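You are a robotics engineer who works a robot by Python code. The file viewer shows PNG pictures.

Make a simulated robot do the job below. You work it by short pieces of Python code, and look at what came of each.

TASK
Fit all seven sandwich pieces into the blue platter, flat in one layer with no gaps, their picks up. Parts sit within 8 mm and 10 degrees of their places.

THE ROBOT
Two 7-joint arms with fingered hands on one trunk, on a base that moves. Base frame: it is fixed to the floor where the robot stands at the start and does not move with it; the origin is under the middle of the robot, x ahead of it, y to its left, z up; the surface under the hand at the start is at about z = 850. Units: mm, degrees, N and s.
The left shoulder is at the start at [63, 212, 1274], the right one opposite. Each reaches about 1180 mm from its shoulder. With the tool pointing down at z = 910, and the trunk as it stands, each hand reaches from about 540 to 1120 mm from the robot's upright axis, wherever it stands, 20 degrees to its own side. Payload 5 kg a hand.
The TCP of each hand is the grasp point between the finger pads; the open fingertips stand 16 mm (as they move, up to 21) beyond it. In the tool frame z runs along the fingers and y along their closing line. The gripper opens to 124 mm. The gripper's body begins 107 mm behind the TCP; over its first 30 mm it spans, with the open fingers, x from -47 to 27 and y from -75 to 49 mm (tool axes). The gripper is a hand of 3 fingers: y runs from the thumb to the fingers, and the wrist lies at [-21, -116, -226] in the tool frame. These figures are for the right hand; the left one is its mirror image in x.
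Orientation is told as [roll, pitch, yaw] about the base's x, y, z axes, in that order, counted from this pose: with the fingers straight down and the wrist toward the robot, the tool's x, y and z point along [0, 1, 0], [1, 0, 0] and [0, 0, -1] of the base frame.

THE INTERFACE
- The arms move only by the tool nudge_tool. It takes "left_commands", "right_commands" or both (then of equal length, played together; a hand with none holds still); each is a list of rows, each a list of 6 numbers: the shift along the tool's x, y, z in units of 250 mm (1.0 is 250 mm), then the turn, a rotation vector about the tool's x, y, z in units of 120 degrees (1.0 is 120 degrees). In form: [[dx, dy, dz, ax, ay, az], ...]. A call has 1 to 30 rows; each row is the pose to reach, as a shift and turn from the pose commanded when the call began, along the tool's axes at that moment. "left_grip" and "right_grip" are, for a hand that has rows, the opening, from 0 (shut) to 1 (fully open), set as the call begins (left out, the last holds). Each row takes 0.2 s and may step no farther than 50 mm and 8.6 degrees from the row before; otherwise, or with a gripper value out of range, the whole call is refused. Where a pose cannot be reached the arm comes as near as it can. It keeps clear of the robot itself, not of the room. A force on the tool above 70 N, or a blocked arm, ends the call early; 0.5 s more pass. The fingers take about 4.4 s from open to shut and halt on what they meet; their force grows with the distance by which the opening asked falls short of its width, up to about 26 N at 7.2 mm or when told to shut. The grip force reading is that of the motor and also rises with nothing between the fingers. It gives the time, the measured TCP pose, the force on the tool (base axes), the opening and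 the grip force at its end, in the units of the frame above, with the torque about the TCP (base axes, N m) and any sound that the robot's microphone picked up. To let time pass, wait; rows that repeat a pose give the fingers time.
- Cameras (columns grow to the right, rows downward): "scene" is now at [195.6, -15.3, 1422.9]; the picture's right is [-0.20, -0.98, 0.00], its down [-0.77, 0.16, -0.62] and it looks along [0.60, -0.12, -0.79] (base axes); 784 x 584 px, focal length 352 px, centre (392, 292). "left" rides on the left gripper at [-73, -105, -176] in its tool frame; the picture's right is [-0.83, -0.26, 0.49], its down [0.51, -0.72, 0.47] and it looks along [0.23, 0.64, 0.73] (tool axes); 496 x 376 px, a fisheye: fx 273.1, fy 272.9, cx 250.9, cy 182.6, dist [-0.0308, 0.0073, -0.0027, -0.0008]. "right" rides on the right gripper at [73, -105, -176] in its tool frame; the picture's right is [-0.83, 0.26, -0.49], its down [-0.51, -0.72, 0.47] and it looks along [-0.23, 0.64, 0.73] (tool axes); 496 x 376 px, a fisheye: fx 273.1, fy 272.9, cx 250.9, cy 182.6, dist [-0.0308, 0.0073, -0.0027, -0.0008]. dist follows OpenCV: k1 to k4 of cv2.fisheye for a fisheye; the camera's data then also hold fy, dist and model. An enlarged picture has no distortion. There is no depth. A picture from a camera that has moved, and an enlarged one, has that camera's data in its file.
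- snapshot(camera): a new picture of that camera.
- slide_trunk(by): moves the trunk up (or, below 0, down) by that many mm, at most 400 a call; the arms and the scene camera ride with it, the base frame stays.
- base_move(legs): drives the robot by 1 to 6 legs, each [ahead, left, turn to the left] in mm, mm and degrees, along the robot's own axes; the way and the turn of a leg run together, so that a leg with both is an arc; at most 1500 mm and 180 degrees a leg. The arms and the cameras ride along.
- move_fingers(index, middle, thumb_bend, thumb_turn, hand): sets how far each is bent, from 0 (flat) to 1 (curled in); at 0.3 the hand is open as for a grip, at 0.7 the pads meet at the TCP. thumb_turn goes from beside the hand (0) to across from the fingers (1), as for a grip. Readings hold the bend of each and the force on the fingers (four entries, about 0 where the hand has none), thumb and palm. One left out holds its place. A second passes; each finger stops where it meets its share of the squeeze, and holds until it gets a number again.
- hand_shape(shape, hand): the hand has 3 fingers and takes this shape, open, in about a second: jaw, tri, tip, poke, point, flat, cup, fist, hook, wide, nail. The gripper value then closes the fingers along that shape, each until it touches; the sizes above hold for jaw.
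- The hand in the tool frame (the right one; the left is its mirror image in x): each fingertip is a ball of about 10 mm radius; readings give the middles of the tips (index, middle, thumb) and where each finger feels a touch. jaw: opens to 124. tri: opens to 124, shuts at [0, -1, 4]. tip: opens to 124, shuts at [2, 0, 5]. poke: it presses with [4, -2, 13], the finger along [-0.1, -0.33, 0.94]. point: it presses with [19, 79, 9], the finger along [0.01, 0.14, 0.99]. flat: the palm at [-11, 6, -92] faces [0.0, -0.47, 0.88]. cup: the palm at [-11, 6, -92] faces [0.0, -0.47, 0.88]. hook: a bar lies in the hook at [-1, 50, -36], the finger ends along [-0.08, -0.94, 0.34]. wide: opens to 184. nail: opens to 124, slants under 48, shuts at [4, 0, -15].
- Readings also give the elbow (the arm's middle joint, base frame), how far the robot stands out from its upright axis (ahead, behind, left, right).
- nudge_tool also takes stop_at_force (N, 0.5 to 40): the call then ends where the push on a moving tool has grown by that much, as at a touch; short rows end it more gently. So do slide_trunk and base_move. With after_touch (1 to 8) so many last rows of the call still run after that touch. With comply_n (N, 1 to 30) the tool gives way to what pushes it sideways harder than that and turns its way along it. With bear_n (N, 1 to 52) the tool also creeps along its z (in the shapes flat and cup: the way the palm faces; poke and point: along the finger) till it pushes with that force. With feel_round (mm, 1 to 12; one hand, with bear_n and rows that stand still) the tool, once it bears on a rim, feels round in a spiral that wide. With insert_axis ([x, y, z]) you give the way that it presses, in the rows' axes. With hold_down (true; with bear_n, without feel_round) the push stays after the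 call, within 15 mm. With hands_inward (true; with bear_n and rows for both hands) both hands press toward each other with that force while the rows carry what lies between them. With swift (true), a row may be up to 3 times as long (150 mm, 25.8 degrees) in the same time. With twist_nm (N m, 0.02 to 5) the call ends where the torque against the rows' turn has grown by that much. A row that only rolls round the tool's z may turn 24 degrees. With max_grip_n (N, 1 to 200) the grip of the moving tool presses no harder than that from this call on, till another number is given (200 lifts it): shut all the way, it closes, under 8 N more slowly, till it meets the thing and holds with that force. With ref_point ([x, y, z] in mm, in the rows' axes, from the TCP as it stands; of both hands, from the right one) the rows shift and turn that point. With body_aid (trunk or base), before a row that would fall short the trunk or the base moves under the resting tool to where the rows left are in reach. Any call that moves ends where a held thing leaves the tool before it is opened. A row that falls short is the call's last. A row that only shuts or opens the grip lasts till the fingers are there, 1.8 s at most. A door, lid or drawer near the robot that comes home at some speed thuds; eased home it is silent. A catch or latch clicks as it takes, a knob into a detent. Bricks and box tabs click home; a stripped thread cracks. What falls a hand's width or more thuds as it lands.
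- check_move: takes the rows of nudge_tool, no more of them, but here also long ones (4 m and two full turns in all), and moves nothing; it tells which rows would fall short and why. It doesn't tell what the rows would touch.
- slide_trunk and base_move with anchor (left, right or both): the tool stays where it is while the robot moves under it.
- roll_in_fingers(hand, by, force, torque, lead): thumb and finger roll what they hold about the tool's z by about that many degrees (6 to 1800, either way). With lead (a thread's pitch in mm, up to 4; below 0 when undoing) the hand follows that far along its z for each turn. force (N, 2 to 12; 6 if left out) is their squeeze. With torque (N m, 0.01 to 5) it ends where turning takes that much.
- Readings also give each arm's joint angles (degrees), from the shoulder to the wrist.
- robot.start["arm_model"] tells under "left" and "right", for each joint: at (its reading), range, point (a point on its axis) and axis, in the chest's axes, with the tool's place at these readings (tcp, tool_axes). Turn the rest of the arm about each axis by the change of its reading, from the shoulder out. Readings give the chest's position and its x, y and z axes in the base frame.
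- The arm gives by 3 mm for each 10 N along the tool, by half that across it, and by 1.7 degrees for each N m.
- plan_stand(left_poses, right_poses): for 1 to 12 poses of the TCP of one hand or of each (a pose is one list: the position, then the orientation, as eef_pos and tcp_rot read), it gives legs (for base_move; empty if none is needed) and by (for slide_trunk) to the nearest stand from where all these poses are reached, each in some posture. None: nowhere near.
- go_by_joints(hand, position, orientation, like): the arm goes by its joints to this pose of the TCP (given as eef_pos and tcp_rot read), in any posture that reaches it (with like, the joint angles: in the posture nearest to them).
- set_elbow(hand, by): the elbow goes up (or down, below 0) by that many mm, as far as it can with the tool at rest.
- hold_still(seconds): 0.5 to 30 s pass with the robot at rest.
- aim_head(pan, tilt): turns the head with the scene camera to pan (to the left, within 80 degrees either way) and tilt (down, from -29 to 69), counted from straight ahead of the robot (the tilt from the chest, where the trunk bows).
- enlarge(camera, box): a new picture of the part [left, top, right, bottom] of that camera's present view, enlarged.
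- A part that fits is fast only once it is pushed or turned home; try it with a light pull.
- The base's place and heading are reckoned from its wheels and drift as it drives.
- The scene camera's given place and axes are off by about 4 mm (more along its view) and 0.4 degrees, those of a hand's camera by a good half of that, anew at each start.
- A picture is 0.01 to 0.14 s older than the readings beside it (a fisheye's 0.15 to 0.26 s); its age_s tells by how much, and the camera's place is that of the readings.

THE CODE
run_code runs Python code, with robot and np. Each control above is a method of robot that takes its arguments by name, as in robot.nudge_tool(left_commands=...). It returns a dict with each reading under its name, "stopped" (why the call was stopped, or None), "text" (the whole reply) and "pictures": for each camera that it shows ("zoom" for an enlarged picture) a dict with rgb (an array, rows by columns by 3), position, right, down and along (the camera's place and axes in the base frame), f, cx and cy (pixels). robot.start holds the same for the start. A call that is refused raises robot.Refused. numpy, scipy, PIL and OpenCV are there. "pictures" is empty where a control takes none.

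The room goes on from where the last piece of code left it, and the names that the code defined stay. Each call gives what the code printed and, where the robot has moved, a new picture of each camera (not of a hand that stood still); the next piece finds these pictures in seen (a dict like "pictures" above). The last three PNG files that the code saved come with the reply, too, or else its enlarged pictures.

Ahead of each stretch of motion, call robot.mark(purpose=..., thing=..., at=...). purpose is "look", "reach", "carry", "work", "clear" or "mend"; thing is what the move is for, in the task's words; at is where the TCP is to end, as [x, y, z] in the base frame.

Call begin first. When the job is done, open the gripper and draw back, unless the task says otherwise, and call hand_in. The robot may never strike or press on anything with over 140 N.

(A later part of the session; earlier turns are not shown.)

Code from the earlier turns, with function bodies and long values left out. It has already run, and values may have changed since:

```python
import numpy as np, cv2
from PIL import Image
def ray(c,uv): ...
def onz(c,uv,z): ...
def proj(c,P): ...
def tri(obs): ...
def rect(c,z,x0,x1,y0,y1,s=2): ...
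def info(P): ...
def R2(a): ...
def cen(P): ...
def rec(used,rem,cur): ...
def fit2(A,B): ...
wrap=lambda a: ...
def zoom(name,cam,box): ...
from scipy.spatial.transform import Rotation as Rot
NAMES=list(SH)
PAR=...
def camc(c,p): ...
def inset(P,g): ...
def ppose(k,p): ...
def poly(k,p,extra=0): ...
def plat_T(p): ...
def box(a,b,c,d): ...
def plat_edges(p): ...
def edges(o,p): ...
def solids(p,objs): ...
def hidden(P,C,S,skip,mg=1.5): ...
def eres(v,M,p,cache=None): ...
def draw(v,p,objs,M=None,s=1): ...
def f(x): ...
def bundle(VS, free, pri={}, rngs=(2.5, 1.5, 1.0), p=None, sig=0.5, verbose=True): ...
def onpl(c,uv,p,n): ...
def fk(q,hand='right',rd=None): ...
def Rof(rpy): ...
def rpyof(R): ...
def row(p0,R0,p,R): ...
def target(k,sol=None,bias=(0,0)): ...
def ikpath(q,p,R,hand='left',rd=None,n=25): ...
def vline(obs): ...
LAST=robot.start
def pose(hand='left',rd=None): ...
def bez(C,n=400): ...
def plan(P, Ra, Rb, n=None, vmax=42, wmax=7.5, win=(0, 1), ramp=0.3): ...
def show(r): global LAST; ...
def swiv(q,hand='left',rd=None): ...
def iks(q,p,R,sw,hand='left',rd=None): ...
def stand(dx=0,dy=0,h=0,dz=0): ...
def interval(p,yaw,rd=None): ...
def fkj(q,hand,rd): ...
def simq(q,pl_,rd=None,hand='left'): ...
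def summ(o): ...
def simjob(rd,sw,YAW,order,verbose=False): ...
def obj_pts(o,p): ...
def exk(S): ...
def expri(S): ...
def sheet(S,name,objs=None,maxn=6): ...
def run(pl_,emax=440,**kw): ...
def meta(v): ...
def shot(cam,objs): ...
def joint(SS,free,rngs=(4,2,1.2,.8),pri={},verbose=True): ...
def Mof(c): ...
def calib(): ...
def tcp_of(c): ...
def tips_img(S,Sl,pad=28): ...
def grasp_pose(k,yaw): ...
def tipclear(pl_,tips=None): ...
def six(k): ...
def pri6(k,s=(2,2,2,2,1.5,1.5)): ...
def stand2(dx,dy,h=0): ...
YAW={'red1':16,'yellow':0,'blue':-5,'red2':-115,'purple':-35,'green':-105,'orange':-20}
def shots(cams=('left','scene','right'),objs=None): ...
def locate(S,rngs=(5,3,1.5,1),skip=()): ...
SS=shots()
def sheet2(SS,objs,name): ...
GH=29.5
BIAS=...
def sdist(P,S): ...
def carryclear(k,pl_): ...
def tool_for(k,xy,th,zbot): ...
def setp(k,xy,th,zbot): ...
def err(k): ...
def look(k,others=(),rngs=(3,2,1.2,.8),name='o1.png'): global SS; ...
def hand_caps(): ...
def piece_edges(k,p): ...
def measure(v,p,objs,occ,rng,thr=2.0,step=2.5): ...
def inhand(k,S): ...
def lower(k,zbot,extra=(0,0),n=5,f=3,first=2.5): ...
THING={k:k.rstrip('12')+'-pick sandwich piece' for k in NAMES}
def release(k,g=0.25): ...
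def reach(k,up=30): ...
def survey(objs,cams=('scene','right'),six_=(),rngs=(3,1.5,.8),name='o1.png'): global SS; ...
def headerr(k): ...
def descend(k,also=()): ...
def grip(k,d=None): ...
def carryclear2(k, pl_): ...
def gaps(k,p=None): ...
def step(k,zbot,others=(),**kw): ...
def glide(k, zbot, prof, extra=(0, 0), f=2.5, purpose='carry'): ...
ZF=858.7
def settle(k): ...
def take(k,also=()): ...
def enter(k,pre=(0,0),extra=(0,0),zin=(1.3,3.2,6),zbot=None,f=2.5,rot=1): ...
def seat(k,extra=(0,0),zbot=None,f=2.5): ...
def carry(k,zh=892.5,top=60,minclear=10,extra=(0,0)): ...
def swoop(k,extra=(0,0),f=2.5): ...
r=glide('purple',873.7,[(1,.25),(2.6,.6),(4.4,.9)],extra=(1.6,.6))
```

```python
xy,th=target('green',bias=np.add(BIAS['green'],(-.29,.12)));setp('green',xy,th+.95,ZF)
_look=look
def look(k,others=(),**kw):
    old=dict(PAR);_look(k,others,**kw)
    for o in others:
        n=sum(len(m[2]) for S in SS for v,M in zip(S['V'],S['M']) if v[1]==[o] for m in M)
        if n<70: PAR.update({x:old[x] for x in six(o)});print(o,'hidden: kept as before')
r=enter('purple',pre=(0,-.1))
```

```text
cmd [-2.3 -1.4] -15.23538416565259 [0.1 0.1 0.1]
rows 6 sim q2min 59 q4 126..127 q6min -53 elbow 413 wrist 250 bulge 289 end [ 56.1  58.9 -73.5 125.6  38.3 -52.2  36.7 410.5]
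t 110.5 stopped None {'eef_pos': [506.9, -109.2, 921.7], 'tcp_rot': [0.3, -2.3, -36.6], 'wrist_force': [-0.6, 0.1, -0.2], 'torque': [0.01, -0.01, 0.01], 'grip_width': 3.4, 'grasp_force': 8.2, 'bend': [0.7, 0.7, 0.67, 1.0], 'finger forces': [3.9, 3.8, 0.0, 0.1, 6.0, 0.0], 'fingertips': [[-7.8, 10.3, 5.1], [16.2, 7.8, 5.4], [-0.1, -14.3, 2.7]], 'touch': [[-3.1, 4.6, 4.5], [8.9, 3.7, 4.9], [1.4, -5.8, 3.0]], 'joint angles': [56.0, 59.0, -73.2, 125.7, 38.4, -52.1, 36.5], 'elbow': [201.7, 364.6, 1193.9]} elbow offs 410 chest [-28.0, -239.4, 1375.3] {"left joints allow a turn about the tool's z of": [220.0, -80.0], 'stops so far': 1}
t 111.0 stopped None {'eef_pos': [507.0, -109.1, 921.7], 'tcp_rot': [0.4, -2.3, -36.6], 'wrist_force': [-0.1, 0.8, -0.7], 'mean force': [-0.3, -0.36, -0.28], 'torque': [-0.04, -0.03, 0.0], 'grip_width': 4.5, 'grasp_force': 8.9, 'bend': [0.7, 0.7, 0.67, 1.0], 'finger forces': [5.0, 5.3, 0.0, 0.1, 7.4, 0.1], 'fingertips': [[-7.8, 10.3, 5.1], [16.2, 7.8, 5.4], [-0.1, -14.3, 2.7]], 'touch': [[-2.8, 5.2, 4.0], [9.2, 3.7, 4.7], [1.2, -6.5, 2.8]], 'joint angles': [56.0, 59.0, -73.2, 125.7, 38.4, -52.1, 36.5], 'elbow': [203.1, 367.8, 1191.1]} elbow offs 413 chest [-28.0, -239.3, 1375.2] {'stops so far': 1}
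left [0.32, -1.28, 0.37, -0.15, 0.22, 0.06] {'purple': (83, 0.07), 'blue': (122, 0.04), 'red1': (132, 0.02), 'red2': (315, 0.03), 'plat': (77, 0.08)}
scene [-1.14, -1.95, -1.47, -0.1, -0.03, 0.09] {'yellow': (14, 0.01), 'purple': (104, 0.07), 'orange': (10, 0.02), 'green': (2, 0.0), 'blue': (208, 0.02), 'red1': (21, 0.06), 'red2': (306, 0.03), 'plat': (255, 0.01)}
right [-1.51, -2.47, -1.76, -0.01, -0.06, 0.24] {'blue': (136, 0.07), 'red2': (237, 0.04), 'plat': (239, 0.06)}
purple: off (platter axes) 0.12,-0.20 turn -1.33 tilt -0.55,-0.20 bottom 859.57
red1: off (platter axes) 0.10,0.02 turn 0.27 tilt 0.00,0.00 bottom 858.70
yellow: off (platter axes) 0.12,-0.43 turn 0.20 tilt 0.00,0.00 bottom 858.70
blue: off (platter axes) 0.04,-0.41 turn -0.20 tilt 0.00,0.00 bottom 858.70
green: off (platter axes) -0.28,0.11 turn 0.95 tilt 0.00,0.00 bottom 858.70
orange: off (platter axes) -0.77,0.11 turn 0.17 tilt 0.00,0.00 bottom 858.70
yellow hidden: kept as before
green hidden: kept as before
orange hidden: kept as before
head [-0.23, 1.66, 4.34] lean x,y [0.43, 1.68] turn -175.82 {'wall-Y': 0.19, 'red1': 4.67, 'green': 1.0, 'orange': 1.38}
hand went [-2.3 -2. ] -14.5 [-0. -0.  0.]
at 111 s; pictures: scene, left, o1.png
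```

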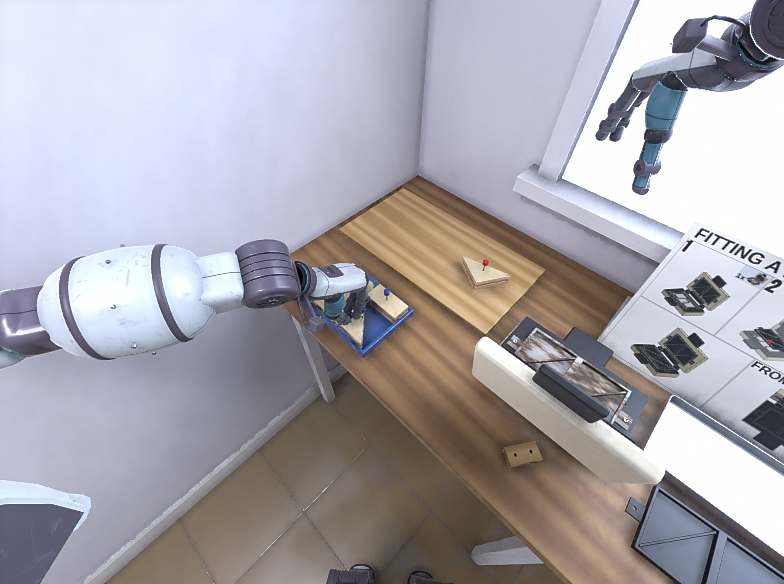

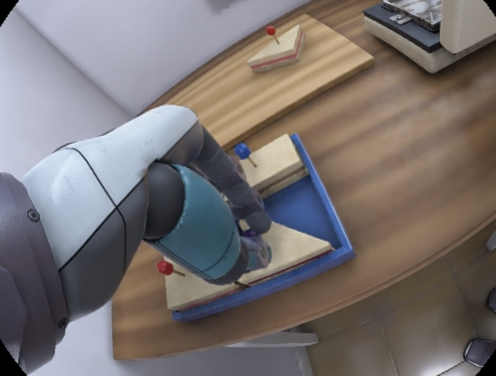

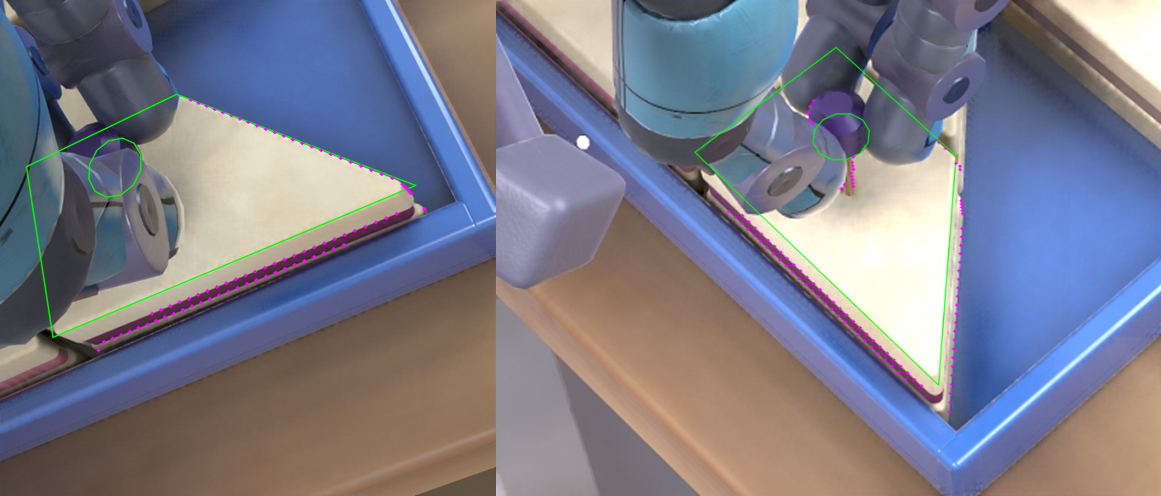

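```python
robot.mark(purpose='clear',thing=THING['purple'],at=LAST['left_eef_pos'])
r=show(robot.nudge_tool(left_commands=[[0,0,.8/250,0,0,0]]*6,left_grip=.25));assert r['left_grip_width']>24
settle('purple');YAW['red2']=-138;r=reach('red2')
if r['stopped'] is None: take('red2',['purple','orange','green']);print(gaps('purple'))
```

```text
t 113.4 stopped None {'eef_pos': [507.3, -109.2, 920.4], 'tcp_rot': [0.3, -2.3, -36.6], 'wrist_force': [0.2, 1.0, 0.2], 'mean force': [-0.17, 0.01, -0.07], 'torque': [0.03, -0.05, -0.02], 'grip_width': 32.1, 'grasp_force': 0.1, 'bend': [0.6, 0.6, 0.6, 1.0], 'finger forces': [0.0, 0.0, 0.1, 0.1, 0.0, 0.0], 'fingertips': [[-8.6, 24.8, 4.7], [15.9, 25.8, 5.1], [0.0, -26.2, 2.7]], 'joint angles': [55.9, 58.8, -73.3, 125.6, 38.3, -52.2, 36.6], 'elbow': [202.5, 363.8, 1192.5]} elbow offs 410 chest [-28.1, -239.3, 1375.2] {"left joints allow a turn about the tool's z of": [220.0, -80.0], 'stops so far': 1}
{'purple': 7.0, 'orange': 19.9, 'red2': 16.6}
rows 21 sim q2min 1 q4 47..127 q6min -88 elbow 427 wrist 284 bulge 317 end [ 80.6   1.  -78.8  46.6 106.5 -88.1 -95.5 242.5]
t 118.2 stopped None {'eef_pos': [686.1, -399.2, 956.5], 'tcp_rot': [0.0, -0.2, -137.9], 'wrist_force': [0.4, -0.2, -0.2], 'torque': [0.0, 0.03, -0.04], 'grip_width': 32.1, 'grasp_force': 0.0, 'bend': [0.6, 0.6, 0.6, 1.0], 'finger forces': [0.0, 0.1, 0.0, 0.0, 0.1, 0.0], 'fingertips': [[-8.6, 24.8, 4.7], [15.9, 25.8, 5.1], [0.0, -26.2, 2.7]], 'joint angles': [80.9, 1.1, -79.1, 46.5, 107.0, -88.1, -95.4], 'elbow': [451.4, -55.9, 1232.3]} elbow offs 243 chest [-27.9, -238.1, 1375.9] {"left joints allow a turn about the tool's z of": [50.0, -250.0], 'stops so far': 1}
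t 118.7 stopped None {'eef_pos': [684.8, -399.4, 956.1], 'tcp_rot': [0.0, -0.2, -137.9], 'wrist_force': [-0.1, 0.3, -0.5], 'mean force': [-0.08, 0.26, -0.02], 'torque': [0.03, 0.01, 0.05], 'grip_width': 32.1, 'grasp_force': 0.1, 'bend': [0.6, 0.6, 0.6, 1.0], 'finger forces': [0.0, 0.1, 0.0, 0.1, 0.0, 0.0], 'fingertips': [[-8.6, 24.8, 4.7], [15.9, 25.8, 5.1], [0.0, -26.2, 2.7]], 'joint angles': [80.9, 1.1, -79.1, 46.5, 106.9, -88.1, -95.4], 'elbow': [450.3, -49.4, 1230.2]} elbow offs 247 chest [-28.0, -238.1, 1375.9] {'stops so far': 1}
left [-0.04, -1.51, 0.26, -0.2, -0.04, 0.21] {'blue': (85, 0.08), 'red2': (146, 0.03), 'plat': (157, 0.06)}
scene [-1.9, -2.25, -2.36, -0.09, -0.1, 0.11] {'yellow': (119, 0.08), 'purple': (176, 0.03), 'orange': (110, 0.03), 'green': (85, 0.03), 'blue': (236, 0.03), 'red1': (146, 0.09), 'red2': (299, 0.03), 'plat': (335, 0.02)}
right [-1.26, -2.73, -2.22, 0.03, -0.05, 0.27] {'blue': (137, 0.04), 'red2': (146, 0.03), 'plat': (238, 0.05)}
red2 moved [0.12, 0.09, 0.0, 0.04, 0.0, 0.0]
purple moved [-0.01, -0.7, 0.0, -0.01, 0.0, 0.0]
purple: off (platter axes) 0.67,0.24 turn -1.34 tilt 0.00,0.00 bottom 858.70
orange moved [-0.15, 0.05, 0.0, 0.06, 0.0, 0.0]
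orange: off (platter axes) -0.73,-0.05 turn 0.26 tilt 0.00,0.00 bottom 858.70
green moved [-0.19, -0.06, 0.0, 0.01, 0.0, 0.0]
green: off (platter axes) -0.12,0.01 turn 0.96 tilt 0.00,0.00 bottom 858.70
to go [ -1.6  -2.9 -30.2]
rows 4 sim q2min -0 q4 44..46 q6min -88 elbow 243 wrist 237 bulge 245 end [ 79.3  -0.1 -79.7  43.8 106.3 -87.  -97.8 232.9]
t 119.8 stopped None {'eef_pos': [685.6, -402.3, 924.4], 'tcp_rot': [0.0, -0.3, -137.9], 'wrist_force': [-0.1, 1.0, -0.1], 'torque': [0.02, 0.03, 0.02], 'grip_width': 32.1, 'grasp_force': 0.1, 'bend': [0.6, 0.6, 0.6, 1.0], 'finger forces': [0.0, 0.1, 0.1, 0.0, 0.1, 0.0], 'fingertips': [[-8.6, 24.8, 4.7], [15.9, 25.8, 5.1], [0.0, -26.2, 2.7]], 'joint angles': [79.0, -0.3, -79.1, 43.4, 105.6, -87.2, -97.7], 'elbow': [445.1, -65.3, 1213.7]} elbow offs 232 chest [-28.0, -238.1, 1375.9] {"left joints allow a turn about the tool's z of": [30.0, -270.0], 'stops so far': 1}
t 121.7 stopped None {'eef_pos': [685.8, -401.9, 924.6], 'tcp_rot': [0.0, -0.2, -137.9], 'wrist_force': [0.1, -0.4, 0.4], 'mean force': [0.24, 0.04, 0.16], 'torque': [-0.02, -0.01, 0.0], 'grip_width': 5.2, 'grasp_force': 7.1, 'bend': [0.69, 0.7, 0.68, 1.0], 'finger forces': [2.8, 3.3, 0.0, 0.1, 5.7, 0.0], 'fingertips': [[-9.3, 11.1, 4.8], [15.0, 9.5, 5.2], [-0.5, -12.4, 3.4]], 'touch': [[-3.0, 6.6, 4.6], [8.3, 4.4, 5.1], [0.5, -5.6, 2.8]], 'joint angles': [79.0, -0.3, -79.1, 43.5, 105.6, -87.2, -97.7], 'elbow': [445.1, -65.3, 1213.7]} elbow offs 232 chest [-28.0, -238.0, 1375.9] {"left joints allow a turn about the tool's z of": [30.0, -270.0], 'stops so far': 1}
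left [-1.16, 0.74, 0.26, -0.28, -0.02, 0.27] {'blue': (66, 0.1), 'red2': (144, 0.03), 'plat': (141, 0.06)}
scene [-1.92, -2.25, -2.74, -0.08, -0.13, 0.11] {'yellow': (119, 0.06), 'purple': (177, 0.03), 'orange': (110, 0.03), 'green': (84, 0.03), 'blue': (236, 0.03), 'red1': (146, 0.06), 'red2': (250, 0.03), 'plat': (324, 0.08)}
right [-1.46, -2.72, -2.89, 0.05, -0.07, 0.25] {'blue': (137, 0.03), 'red2': (145, 0.03), 'plat': (243, 0.03)}
red2 moved [-0.45, 0.7, 0.19, 1.21, -0.06, 0.13]
head [-0.17, 2.82, 3.13] lean x,y [0.11, 0.04] turn 21.63
{'wall-Y': 0.37, 'red1': 5.09, 'green': 1.21, 'orange': 1.04}
at 122 s; pictures: scene, left, o1.png
```

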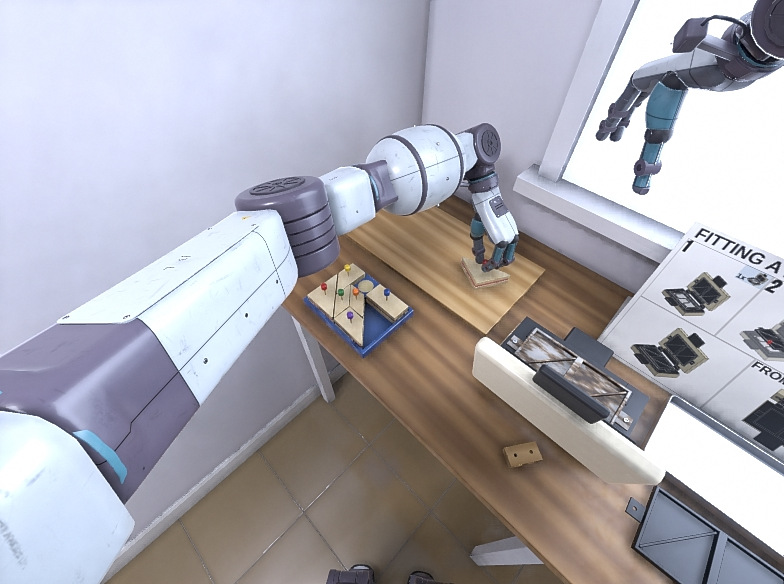

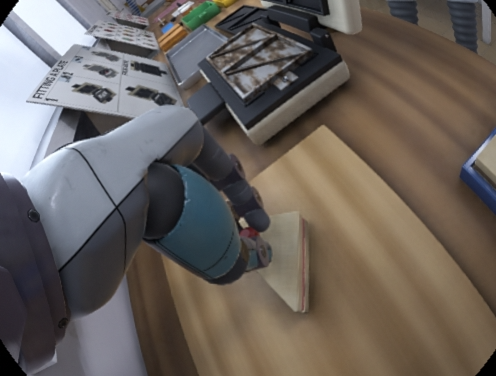

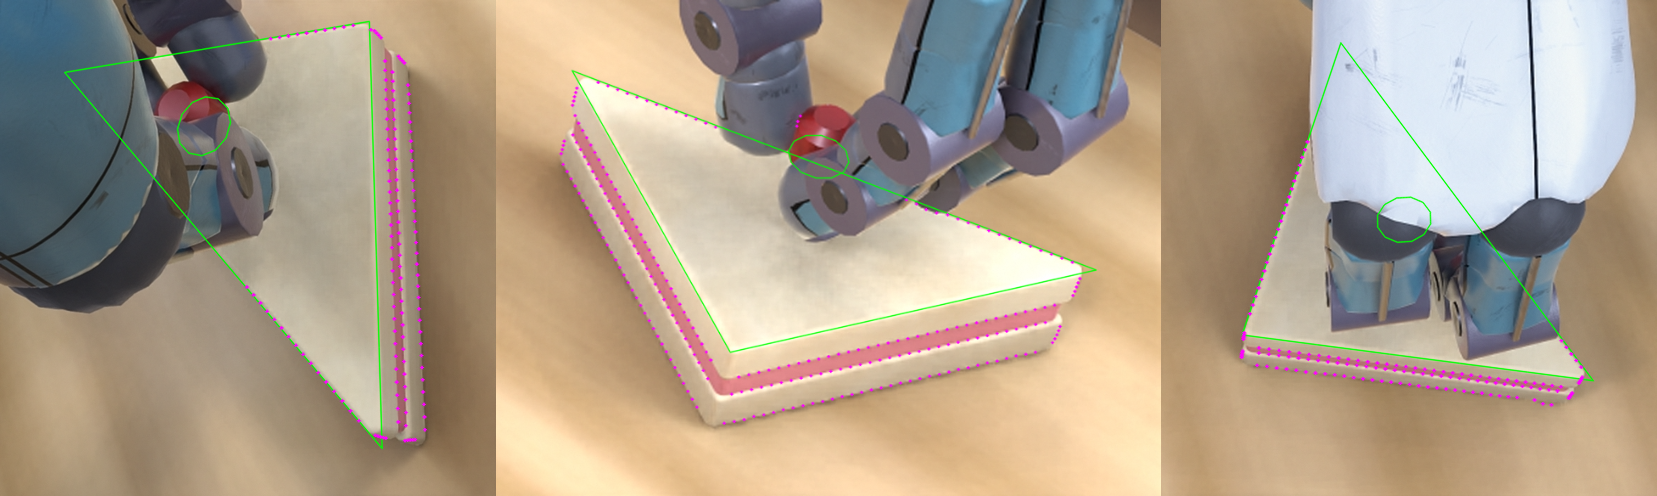

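```python
BIAS['red2']=(-.2,-.3);carry('red2',zh=881,extra=(18,-8))
```

```text
top 108 {'purple': 8.7, 'orange': 9.6, 'blue': 10.1, 'plat': 9.3} {'purple': 21.6, 'orange': 20.0, 'blue': 10.9} end rpy [  0.   -0.1 -18.2]
rows 27 sim q2min -0 q4 44..130 q6min -88 elbow 431 wrist 252 bulge 286 end [ 64.1  48.8 -80.9 128.3  28.5 -72.4  64.8 415.3]
t 127.3 stopped None {'eef_pos': [504.5, -170.9, 941.4], 'tcp_rot': [0.3, 0.1, -18.1], 'wrist_force': [0.3, 0.3, -0.4], 'torque': [0.05, 0.02, 0.03], 'grip_width': 4.5, 'grasp_force': 6.6, 'bend': [0.7, 0.7, 0.68, 1.0], 'finger forces': [3.0, 3.7, 0.0, 0.0, 5.6, 0.1], 'fingertips': [[-9.0, 10.5, 3.9], [16.2, 7.5, 5.2], [-0.5, -12.4, 3.4]], 'touch': [[-2.9, 5.7, 3.8], [8.7, 5.5, 5.4], [1.2, -4.2, 4.4]], 'joint angles': [65.0, 48.7, -81.8, 128.4, 28.6, -72.7, 65.2], 'elbow': [280.4, 310.1, 1186.7]} elbow offs 418 chest [-27.8, -238.1, 1375.8] {"left joints allow a turn about the tool's z of": [240.0, -100.0], 'stops so far': 1}
t 127.8 stopped None {'eef_pos': [504.5, -170.9, 941.6], 'tcp_rot': [0.3, 0.1, -18.1], 'wrist_force': [0.6, 0.4, -1.8], 'mean force': [0.02, -0.17, -0.37], 'torque': [0.04, 0.04, -0.02], 'grip_width': 4.5, 'grasp_force': 7.3, 'bend': [0.7, 0.7, 0.68, 1.0], 'finger forces': [3.1, 3.7, 0.0, 0.0, 5.6, 0.1], 'fingertips': [[-9.0, 10.5, 3.9], [16.2, 7.5, 5.2], [-0.5, -12.4, 3.4]], 'touch': [[-2.1, 5.8, 3.9], [8.8, 5.5, 5.1], [1.1, -4.2, 3.8]], 'joint angles': [65.0, 48.7, -81.8, 128.4, 28.6, -72.7, 65.2], 'elbow': [280.4, 310.1, 1186.7]} elbow offs 418 chest [-27.9, -238.0, 1375.8] {'stops so far': 1}
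left [0.97, -0.85, 1.12, -0.2, 0.25, 0.2] {'purple': (81, 0.11), 'green': (35, 0.06), 'blue': (42, 0.04), 'red1': (79, 0.07), 'red2': (72, 0.07), 'plat': (23, 0.1)}
scene [-2.34, -3.74, -2.55, -0.02, -0.15, 0.19] {'purple': (152, 0.02), 'orange': (1, 0.02), 'green': (5, 0.02), 'blue': (38, 0.01), 'red1': (15, 0.04), 'red2': (59, 0.29), 'plat': (165, 0.07)}
right [-1.94, -3.62, -3.61, 0.17, -0.11, 0.21] {'blue': (137, 0.02), 'plat': (214, 0.02)}
red2: off (platter axes) 19.44,-8.65 turn 3.76 tilt 0.77,-0.52 bottom 883.47
head [2.13, -0.73, 0.24] lean x,y [-0.73, -0.66] turn 17.71 {'wall+X': -5.7}
at 128 s; pictures: scene, left, o1.png
```

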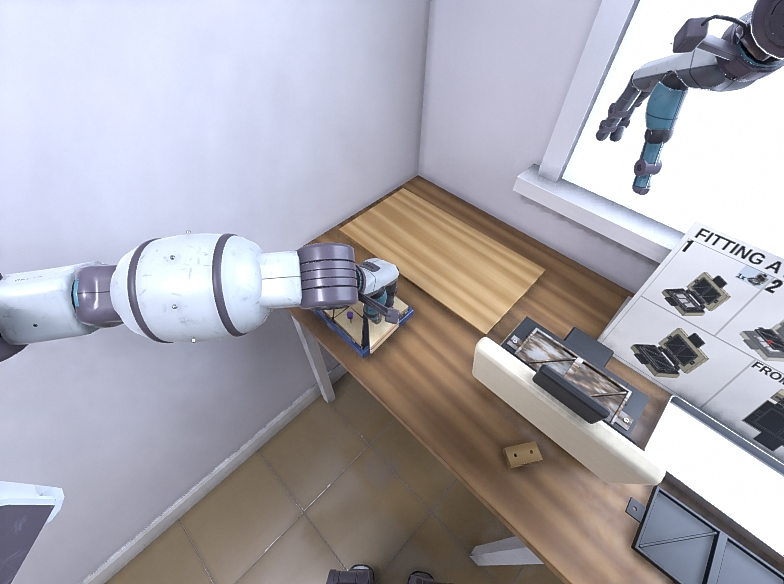

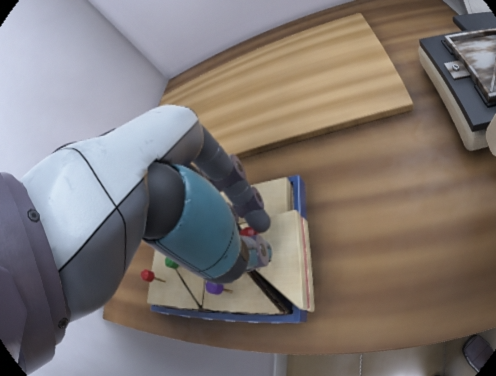

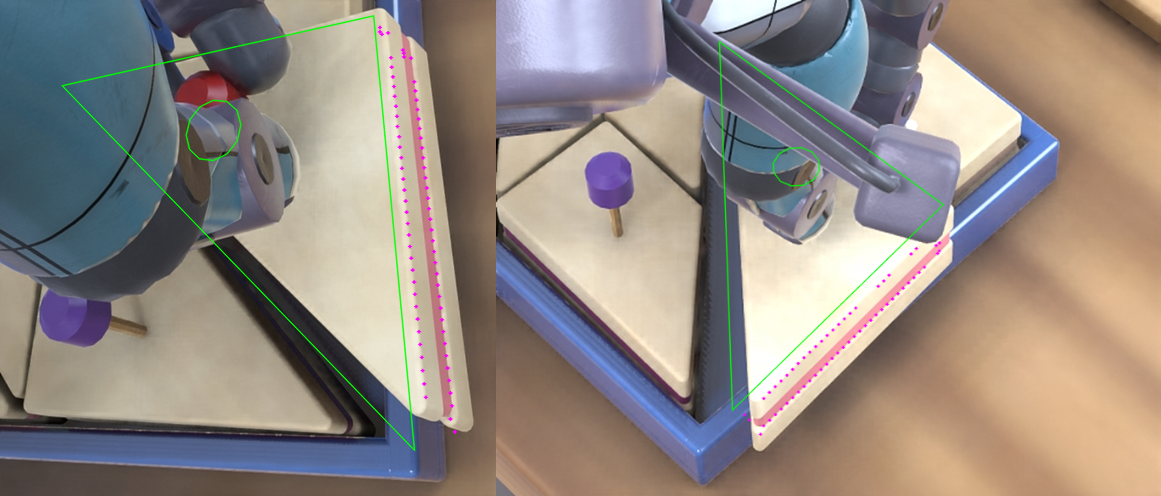

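```python
def refit(k,head,turn,lean=(0,0),dturns=(0,-3,3)):
    base=dict(PAR);best=None
    for dt in dturns:
        PAR.update(base);pv,Rv=tcp_of(camc(SS[0]['full'],PAR));az=Rv@np.r_[np.radians(lean),-1];az/=np.linalg.norm(az);x=Rv@[np.cos(np.radians(turn+dt)),np.sin(np.radians(turn+dt)),0]
        t=pv+Rv@np.array(head)-az*GH
        PAR.update(zip(six(k),[t[0],t[1],t[2]-PAR['zb']-PAR['h'],np.degrees(np.arctan2(x[1],x[0])),-np.degrees(az[1]),np.degrees(az[0])]))
        V=[v for S in SS for v in S['V'] if v[1]==[k]];M=bundle(V,six(k),pri6(k),(3,2,1.2,.8),verbose=False)
        n=sum((np.abs(eres(v[0],m,PAR))<.15).sum() for v,m in zip(V,M));print(dt,n,inhand(k,SS[0]))
        if best is None or n>best[0]: best=(n,dict(PAR))
    PAR.update(best[1]);joint(SS,six(k),(1.5,1,.8),pri6(k));err(k);print(inhand(k,SS[0]),gaps(k));sheet2(SS,[k],'o1.png')
refit('red2',[-.17,2.82,3.13],19);sheet2(SS,['plat'],'o2.png')
```

```text
0 251 head [0.15, 2.3, 3.44] lean x,y [1.77, 1.34] turn 17.13
-3 242 head [0.11, 2.3, 3.35] lean x,y [1.74, 1.44] turn 17.09
3 250 head [0.2, 2.29, 3.54] lean x,y [1.83, 1.22] turn 17.19
red2x=506.80±0.35, red2y=-172.83±0.13, red2z=15.91±0.64, red2t=55.25±0.20, red2a=-0.83±0.39, red2b=2.68±0.48, e122_0=0.66±0.52, e122_1=-0.99±0.38, e122_2=0.91±0.45, e122_3=-0.18±0.07, e122_4=0.19±0.12, e122_5=0.21±0.05, e123_0=-1.49±1.23, e123_1=-2.90±1.35, e123_2=-2.23±1.04, e123_3=-0.07±0.10, e123_4=-0.08±0.11, e123_5=0.16±0.05, e124_0=-1.96±1.20, e124_1=-3.79±1.13, e124_2=-3.77±1.07, e124_3=0.19±0.13, e124_4=-0.11±0.13, e124_5=0.20±0.05
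[(88, 0.07), (35, 0.03), (40, 0.03), (80, 0.06), (145, 0.02), (34, 0.07), (48, 0.22), (25, 0.09), (150, 0.03), (1, 0.02), (5, 0.02), (37, 0.03), (14, 0.05), (125, 0.01), (161, 0.07), (137, 0.02), (210, 0.02)]
red2: off (platter axes) 21.96,-5.87 turn 4.54 tilt -0.83,2.68 bottom 880.86
head [0.15, 2.37, 2.79] lean x,y [1.81, 1.95] turn 16.92 {'wall+X': -5.52}
at 128 s; pictures: o1.png
```

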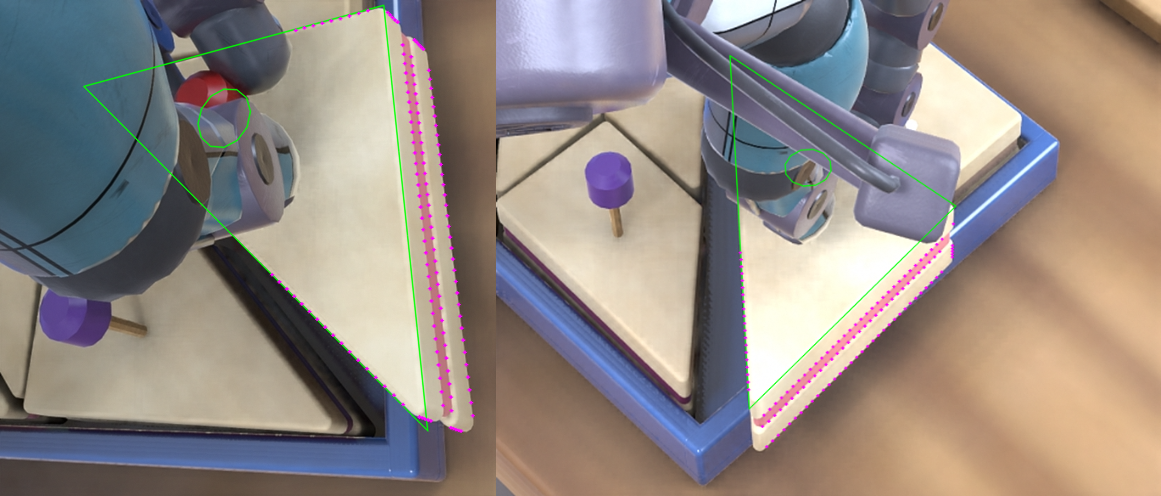

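```python
k='red2';xy,th=target(k,bias=np.add(BIAS[k],(1.8,-.7)));pt,Rt=tool_for(k,xy,th,874.7);p,R=pose();rv=Rot.from_matrix(Rt@R.T).as_rotvec()
robot.mark(purpose='carry',thing=THING[k],at=(pt-[0,0,16]).tolist())
r=run([(p+(pt-p)*a,Rot.from_rotvec(rv*b).as_matrix()@R) for a,b in [(.1,.3),(.3,.65),(.53,.9),(.75,1),(.92,1),(1,1)]],stop_at_force=2.5);setp(k,xy,th,874.7)
show(robot.hold_still(seconds=0.5));look(k);print(inhand(k,SS[0]),gaps(k))
```

```text
rows 6 sim q2min 49 q4 127..128 q6min -71 elbow 420 wrist 184 bulge 237 end [ 65.2  50.6 -82.7 127.   27.3 -66.9  60.4 419.8]
t 129.5 stopped None {'eef_pos': [519.6, -158.7, 934.1], 'tcp_rot': [1.7, -2.2, -22.5], 'wrist_force': [0.7, -0.6, -0.7], 'torque': [-0.03, -0.03, 0.04], 'grip_width': 4.5, 'grasp_force': 7.2, 'bend': [0.7, 0.7, 0.68, 1.0], 'finger forces': [3.2, 3.6, 0.1, 0.0, 5.6, 0.1], 'fingertips': [[-9.0, 10.5, 3.9], [16.2, 7.5, 5.2], [-0.5, -12.4, 3.4]], 'touch': [[-2.6, 5.6, 4.4], [9.0, 5.7, 4.2], [0.5, -3.9, 3.9]], 'joint angles': [64.9, 50.7, -82.3, 126.9, 27.4, -66.8, 60.3], 'elbow': [271.1, 319.2, 1190.2]} elbow offs 419 chest [-27.8, -238.1, 1375.8] {"left joints allow a turn about the tool's z of": [230.0, -60.0], 'stops so far': 1}
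t 130.0 stopped None {'eef_pos': [519.5, -158.7, 934.0], 'tcp_rot': [1.7, -2.2, -22.5], 'wrist_force': [0.1, 0.9, -1.1], 'mean force': [0.32, -0.02, -0.24], 'torque': [0.0, 0.02, -0.01], 'grip_width': 4.5, 'grasp_force': 7.2, 'bend': [0.7, 0.7, 0.68, 1.0], 'finger forces': [3.1, 3.6, 0.0, 0.1, 5.6, 0.0], 'fingertips': [[-9.0, 10.5, 3.9], [16.2, 7.5, 5.2], [-0.5, -12.4, 3.4]], 'touch': [[-2.9, 5.9, 3.5], [8.1, 4.7, 3.9], [1.5, -3.9, 3.9]], 'joint angles': [64.9, 50.7, -82.3, 126.9, 27.4, -66.8, 60.4], 'elbow': [271.1, 319.2, 1190.2]} elbow offs 419 chest [-27.8, -238.0, 1375.8] {'stops so far': 1}
left [0.21, -1.81, 0.7, -0.13, 0.23, 0.25] {'purple': (48, 0.08), 'green': (37, 0.01), 'blue': (52, 0.12), 'red1': (79, 0.09), 'red2': (145, 0.02), 'plat': (60, 0.04)}
scene [-0.76, -1.83, -1.59, -0.15, -0.02, 0.15] {'purple': (135, 0.03), 'orange': (6, 0.03), 'green': (11, 0.01), 'blue': (56, 0.04), 'red1': (22, 0.06), 'red2': (147, 0.01), 'plat': (197, 0.07)}
right [-2.16, -3.45, -3.53, 0.15, -0.13, 0.22] {'blue': (134, 0.03), 'plat': (224, 0.02)}
red2: off (platter axes) 2.24,-0.28 turn 0.14 tilt -0.36,0.41 bottom 874.43
head [0.2, 2.44, 2.92] lean x,y [1.85, 2.06] turn 16.94 {'wall+X': -0.5, 'wall-Y': 5.02, 'blue': 2.43, 'orange': 4.12, 'purple': 3.16}
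at 130 s; pictures: scene, left, o1.png
```

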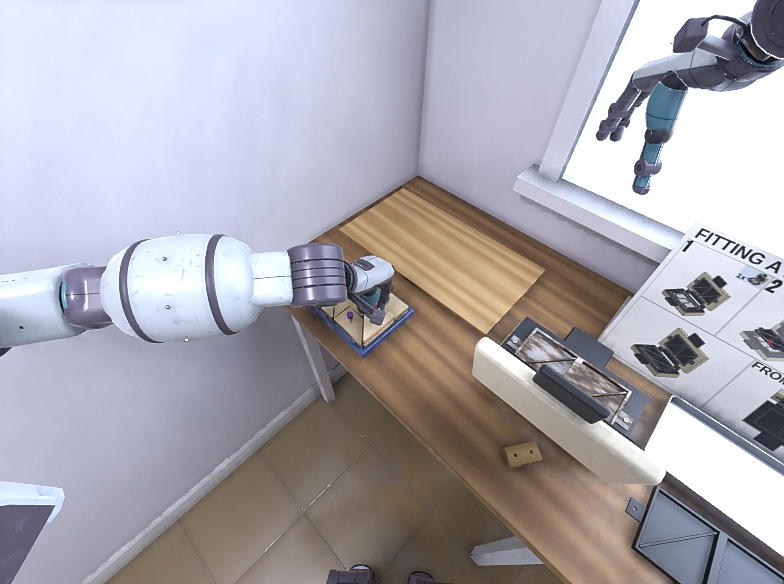

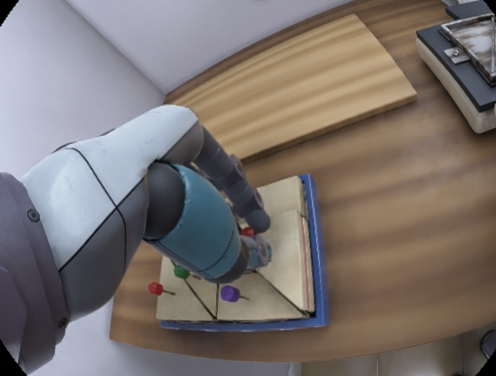

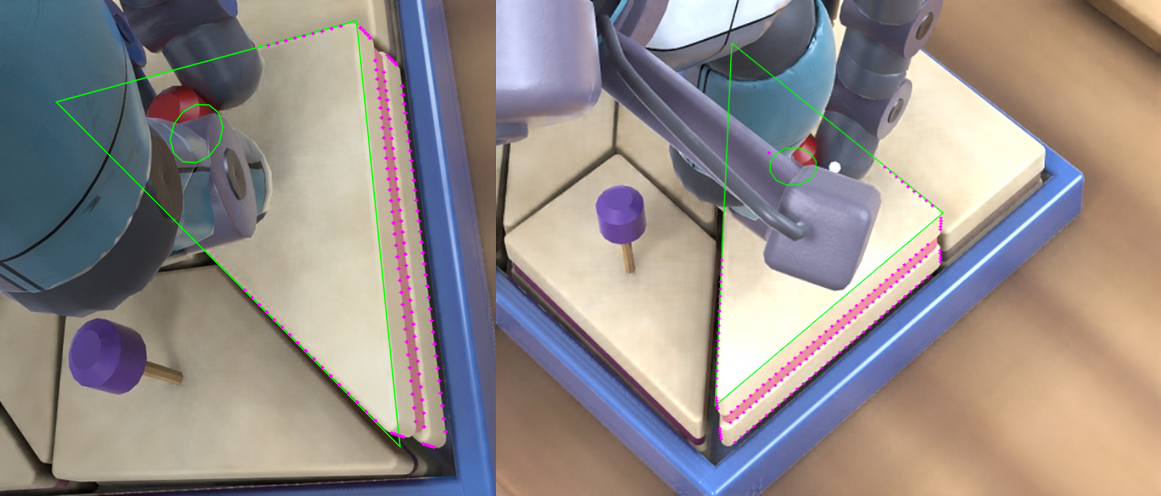

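```python
r=enter('red2',pre=(-3.2,.9),extra=(-.3,.4),zin=(.3,1.2,3,6),zbot=ZF-.3)
```

```text
cmd [-2.2  0.6] -16.079740395932618 [ 0.4 -0.4 -0.1]
rows 7 sim q2min 50 q4 126..127 q6min -66 elbow 420 wrist 188 bulge 241 end [ 63.8  50.4 -83.  125.7  25.4 -65.7  60.4 416.7]
t 132.0 stopped None {'eef_pos': [520.4, -157.2, 919.8], 'tcp_rot': [2.3, -2.5, -22.6], 'wrist_force': [-0.5, 0.0, -0.5], 'torque': [0.01, 0.0, -0.04], 'grip_width': 4.5, 'grasp_force': 7.0, 'bend': [0.7, 0.7, 0.68, 1.0], 'finger forces': [3.1, 3.7, 0.0, 0.0, 5.6, 0.0], 'fingertips': [[-9.0, 10.5, 3.9], [16.2, 7.5, 5.2], [-0.5, -12.4, 3.4]], 'touch': [[-3.7, 5.8, 4.0], [8.4, 5.1, 5.2], [0.9, -4.1, 3.6]], 'joint angles': [64.1, 50.4, -83.5, 125.8, 25.3, -65.8, 60.8], 'elbow': [270.9, 319.7, 1189.5]} elbow offs 419 chest [-28.3, -238.0, 1376.1] {"left joints allow a turn about the tool's z of": [230.0, -60.0], 'stops so far': 1}
t 132.5 stopped None {'eef_pos': [520.5, -157.1, 919.7], 'tcp_rot': [2.3, -2.4, -22.6], 'wrist_force': [-1.0, -0.2, -0.7], 'mean force': [0.12, -0.08, -0.76], 'torque': [0.03, 0.03, -0.02], 'grip_width': 4.5, 'grasp_force': 7.0, 'bend': [0.7, 0.7, 0.68, 1.0], 'finger forces': [3.1, 3.6, 0.0, 0.0, 5.6, 0.0], 'fingertips': [[-9.0, 10.5, 3.9], [16.2, 7.5, 5.2], [-0.5, -12.4, 3.4]], 'touch': [[-3.0, 7.0, 3.6], [8.8, 4.5, 4.1], [0.9, -3.6, 4.4]], 'joint angles': [64.2, 50.4, -83.5, 125.8, 25.3, -65.8, 60.8], 'elbow': [270.9, 319.7, 1189.5]} elbow offs 419 chest [-28.2, -238.0, 1376.0] {'stops so far': 1}
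left [0.68, -1.1, 1.39, -0.13, 0.49, 0.31] {'purple': (50, 0.13), 'green': (41, 0.02), 'blue': (52, 0.05), 'red1': (79, 0.07), 'red2': (109, 0.04), 'plat': (97, 0.08)}
scene [-0.56, -1.28, -0.6, -0.18, 0.03, 0.1] {'purple': (130, 0.02), 'green': (3, 0.12), 'blue': (55, 0.03), 'red1': (6, 0.19), 'red2': (102, 0.06), 'plat': (204, 0.07)}
right [-1.38, -3.33, -3.46, 0.13, -0.07, 0.23] {'blue': (133, 0.04), 'plat': (239, 0.08)}
red2: off (platter axes) -0.14,-0.48 turn 0.12 tilt 0.00,0.06 bottom 859.89
red1: off (platter axes) -0.36,-0.43 turn 0.28 tilt 0.00,0.00 bottom 858.70
yellow: off (platter axes) 0.01,-0.33 turn 0.25 tilt 0.00,0.00 bottom 858.70
blue: off (platter axes) -0.08,-0.39 turn -0.17 tilt 0.00,0.00 bottom 858.70
green: off (platter axes) -0.66,-0.19 turn 1.05 tilt 0.00,0.00 bottom 858.70
orange: off (platter axes) -0.73,-0.05 turn 0.26 tilt 0.00,0.00 bottom 858.70
purple: off (platter axes) 0.34,0.21 turn -1.36 tilt 0.00,0.00 bottom 858.70
yellow hidden: kept as before
green hidden: kept as before
orange hidden: kept as before
head [0.27, 2.41, 2.8] lean x,y [1.99, 1.94] turn 17.03 {'wall+X': 2.14, 'wall-Y': 4.83, 'cup': 5.29, 'blue': 2.67, 'orange': 2.15, 'purple': 1.44}
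hand went [-2.  -0.2] -14.7 [ 0.5 -0.3  0.1]
at 132 s; pictures: scene, left, o1.png
```

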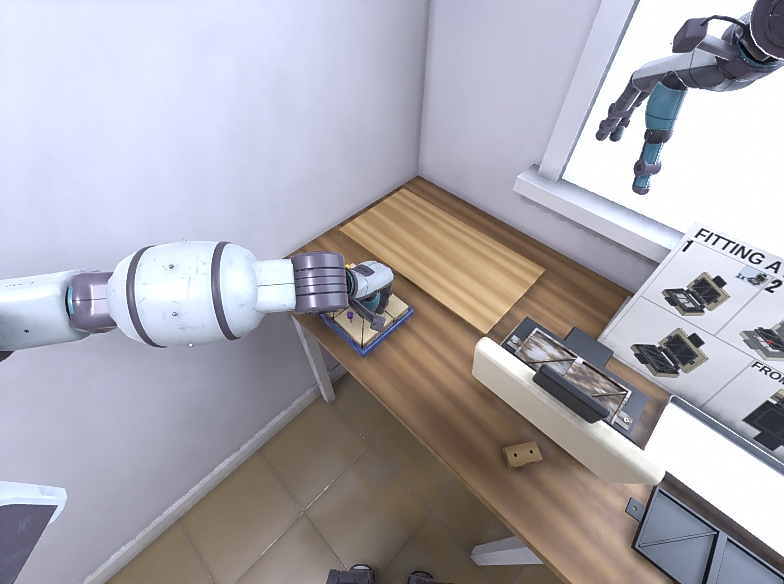

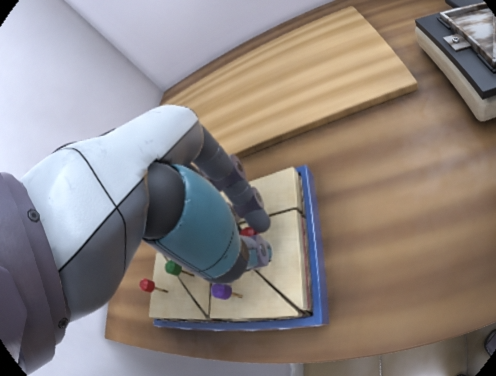

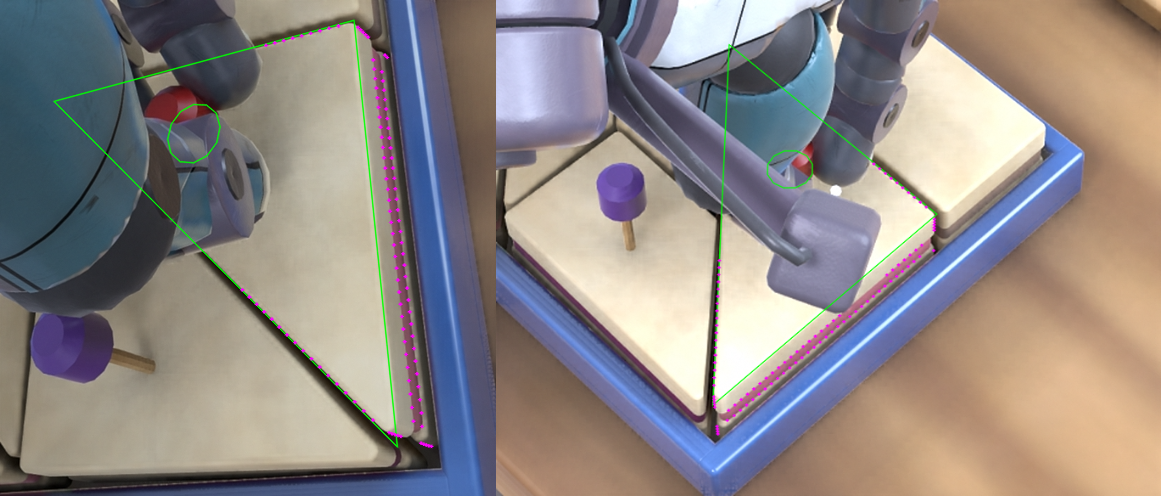

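```python
p,R=pose();d=np.r_[R2(PAR['pth'])@[0,.5],-1.2]
robot.mark(purpose='clear',thing=THING['red2'],at=[690,-235,1070])
r=show(robot.nudge_tool(left_commands=[[*(R.T@d/250),0,0,0]]*5,left_grip=.27));assert r['left_grip_width']>24
settle('red2');p,R=pose();e=np.array([690,-235,1070.])
pl_=plan(bez([p,p+[0,0,95],p+[0,0,140],e]),R,Rof([0,0,-40]),win=(.15,1));cl=tipclear(pl_);print(cl);assert min(cl.values())>3
r=run(pl_)
survey(NAMES,cams=('scene','right'),six_=[],name='o1.png')
for k in NAMES: print(k,gaps(k))
keep=dict(PAR);S=SS[0]
for k in NAMES:
    bundle([v for v in S['V'] if v[1]==[k]],six(k),pri6(k),(1.2,.8),verbose=False);err(k)
PAR.update(keep)
v=zoom('fin','scene',[298,258,420,362]);v['ex']=S['ex'];Image.fromarray(v['rgb']).save('o1.png')
Image.fromarray(rect(camc(v,PAR),ZF+PAR['h'],430,715,-260,30,2.5)).save('o2.png')
```

```text
t 133.9 stopped None {'eef_pos': [522.7, -158.0, 918.8], 'tcp_rot': [2.2, -2.4, -22.5], 'wrist_force': [0.3, -0.4, 0.8], 'mean force': [0.16, 0.29, 0.58], 'torque': [0.01, 0.0, -0.03], 'grip_width': 33.1, 'grasp_force': 0.0, 'bend': [0.59, 0.59, 0.6, 1.0], 'finger forces': [0.0, 0.0, 0.0, 0.0, 0.0, 0.1], 'fingertips': [[-8.9, 27.1, 4.9], [15.5, 27.2, 4.2], [-0.2, -26.4, 2.7]], 'joint angles': [64.1, 50.4, -83.5, 125.8, 25.2, -65.8, 60.8], 'elbow': [268.6, 317.6, 1186.4]} elbow offs 416 chest [-28.2, -238.0, 1376.0] {"left joints allow a turn about the tool's z of": [230.0, -60.0], 'stops so far': 1}
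{'blue': 18.7, 'red2': 9.2}
rows 9 sim q2min 37 q4 102..129 q6min -69 elbow 437 wrist 278 bulge 314 end [ 82.6  37.  -78.  101.6  62.3 -60.8  26.4 422.3]
t 136.3 stopped None {'eef_pos': [689.8, -234.7, 1070.2], 'tcp_rot': [0.1, 0.2, -40.2], 'wrist_force': [0.6, -0.4, 0.3], 'torque': [-0.02, -0.01, -0.01], 'grip_width': 34.6, 'grasp_force': 0.0, 'bend': [0.59, 0.59, 0.59, 1.0], 'finger forces': [0.1, 0.0, 0.1, 0.0, 0.0, 0.0], 'fingertips': [[-9.5, 26.7, 5.8], [15.5, 27.2, 4.2], [0.5, -28.3, 3.3]], 'joint angles': [82.9, 36.8, -78.1, 101.5, 62.4, -60.9, 26.2], 'elbow': [384.3, 231.6, 1269.9]} elbow offs 423 chest [-28.0, -237.6, 1375.8] {"left joints allow a turn about the tool's z of": [180.0, -150.0], 'stops so far': 1}
scene [-0.34, -2.82, -1.15, -0.04, 0.02, 0.08] {'yellow': (119, 0.02), 'purple': (163, 0.02), 'orange': (93, 0.03), 'green': (84, 0.03), 'blue': (110, 0.05), 'red1': (146, 0.03), 'red2': (207, 0.04), 'plat': (339, 0.08)}
right [0.03, -3.98, -3.12, 0.07, 0.1, 0.23] {'blue': (137, 0.05), 'plat': (239, 0.05)}
yellow moved [-0.02, 0.05, 0.0, -0.13, 0.0, 0.0]
yellow: off (platter axes) -0.02,-0.39 turn 0.11 tilt 0.00,0.00 bottom 858.70
purple moved [0.07, -0.1, 0.0, -0.01, 0.0, 0.0]
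purple: off (platter axes) 0.37,0.33 turn -1.38 tilt 0.00,0.00 bottom 858.70
orange moved [0.24, 0.09, 0.0, 0.0, 0.0, 0.0]
orange: off (platter axes) -0.95,0.08 turn 0.26 tilt 0.00,0.00 bottom 858.70
green moved [0.26, 0.1, 0.0, -0.1, 0.0, 0.0]
green: off (platter axes) -0.36,0.15 turn 0.87 tilt 0.00,0.00 bottom 858.70
blue moved [0.01, 0.02, 0.0, -0.08, 0.0, 0.0]
blue: off (platter axes) -0.10,-0.39 turn -0.25 tilt 0.00,0.00 bottom 858.70
red1 moved [0.48, -0.31, 0.0, -0.06, 0.0, 0.0]
red1: off (platter axes) -0.42,0.14 turn 0.22 tilt 0.00,0.00 bottom 858.70
red2 moved [0.57, -0.39, 0.0, 0.54, 0.0, 0.0]
red2: off (platter axes) -0.19,0.21 turn 0.65 tilt 0.00,0.00 bottom 858.70
yellow {'wall-X': 1.22, 'wall+Y': 1.53, 'cup': 1.32, 'red1': 2.61, 'green': 0.58, 'orange': 4.0}
purple {'wall-Y': 0.43, 'red1': 5.33, 'green': 1.21, 'orange': 1.05, 'red2': 1.78}
orange {'cup': 1.08, 'yellow': 4.0, 'blue': 5.01, 'green': 0.91, 'purple': 1.05, 'red2': 2.22}
green {'wall-Y': 5.94, 'cup': 5.11, 'red1': 1.77, 'yellow': 0.58, 'orange': 0.91, 'purple': 1.21}
blue {'wall+X': 1.39, 'wall+Y': 1.29, 'cup': 1.18, 'orange': 5.01, 'red2': 1.63}
red1 {'wall-X': 0.7, 'wall-Y': 1.22, 'yellow': 2.61, 'green': 1.77, 'purple': 5.33}
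red2 {'wall+X': 1.69, 'wall-Y': 5.81, 'cup': 4.91, 'blue': 1.63, 'orange': 2.22, 'purple': 1.78}
yellow: off (platter axes) 0.03,-0.41 turn 0.12 tilt -0.03,0.06 bottom 858.78
purple: off (platter axes) 0.54,0.23 turn -1.36 tilt 0.01,-0.00 bottom 858.98
orange: off (platter axes) -0.95,0.07 turn 0.22 tilt -0.07,0.05 bottom 858.72
green: off (platter axes) -0.36,0.16 turn 0.87 tilt -0.09,0.13 bottom 858.68
blue: off (platter axes) 0.16,-0.65 turn -0.20 tilt 0.12,0.02 bottom 859.22
red1: off (platter axes) -0.27,0.07 turn 0.21 tilt -0.02,-0.00 bottom 858.90
red2: off (platter axes) 0.09,-0.04 turn 0.67 tilt 0.02,-0.05 bottom 859.27
at 136 s; pictures: scene, left, o1.png, o2.png
```

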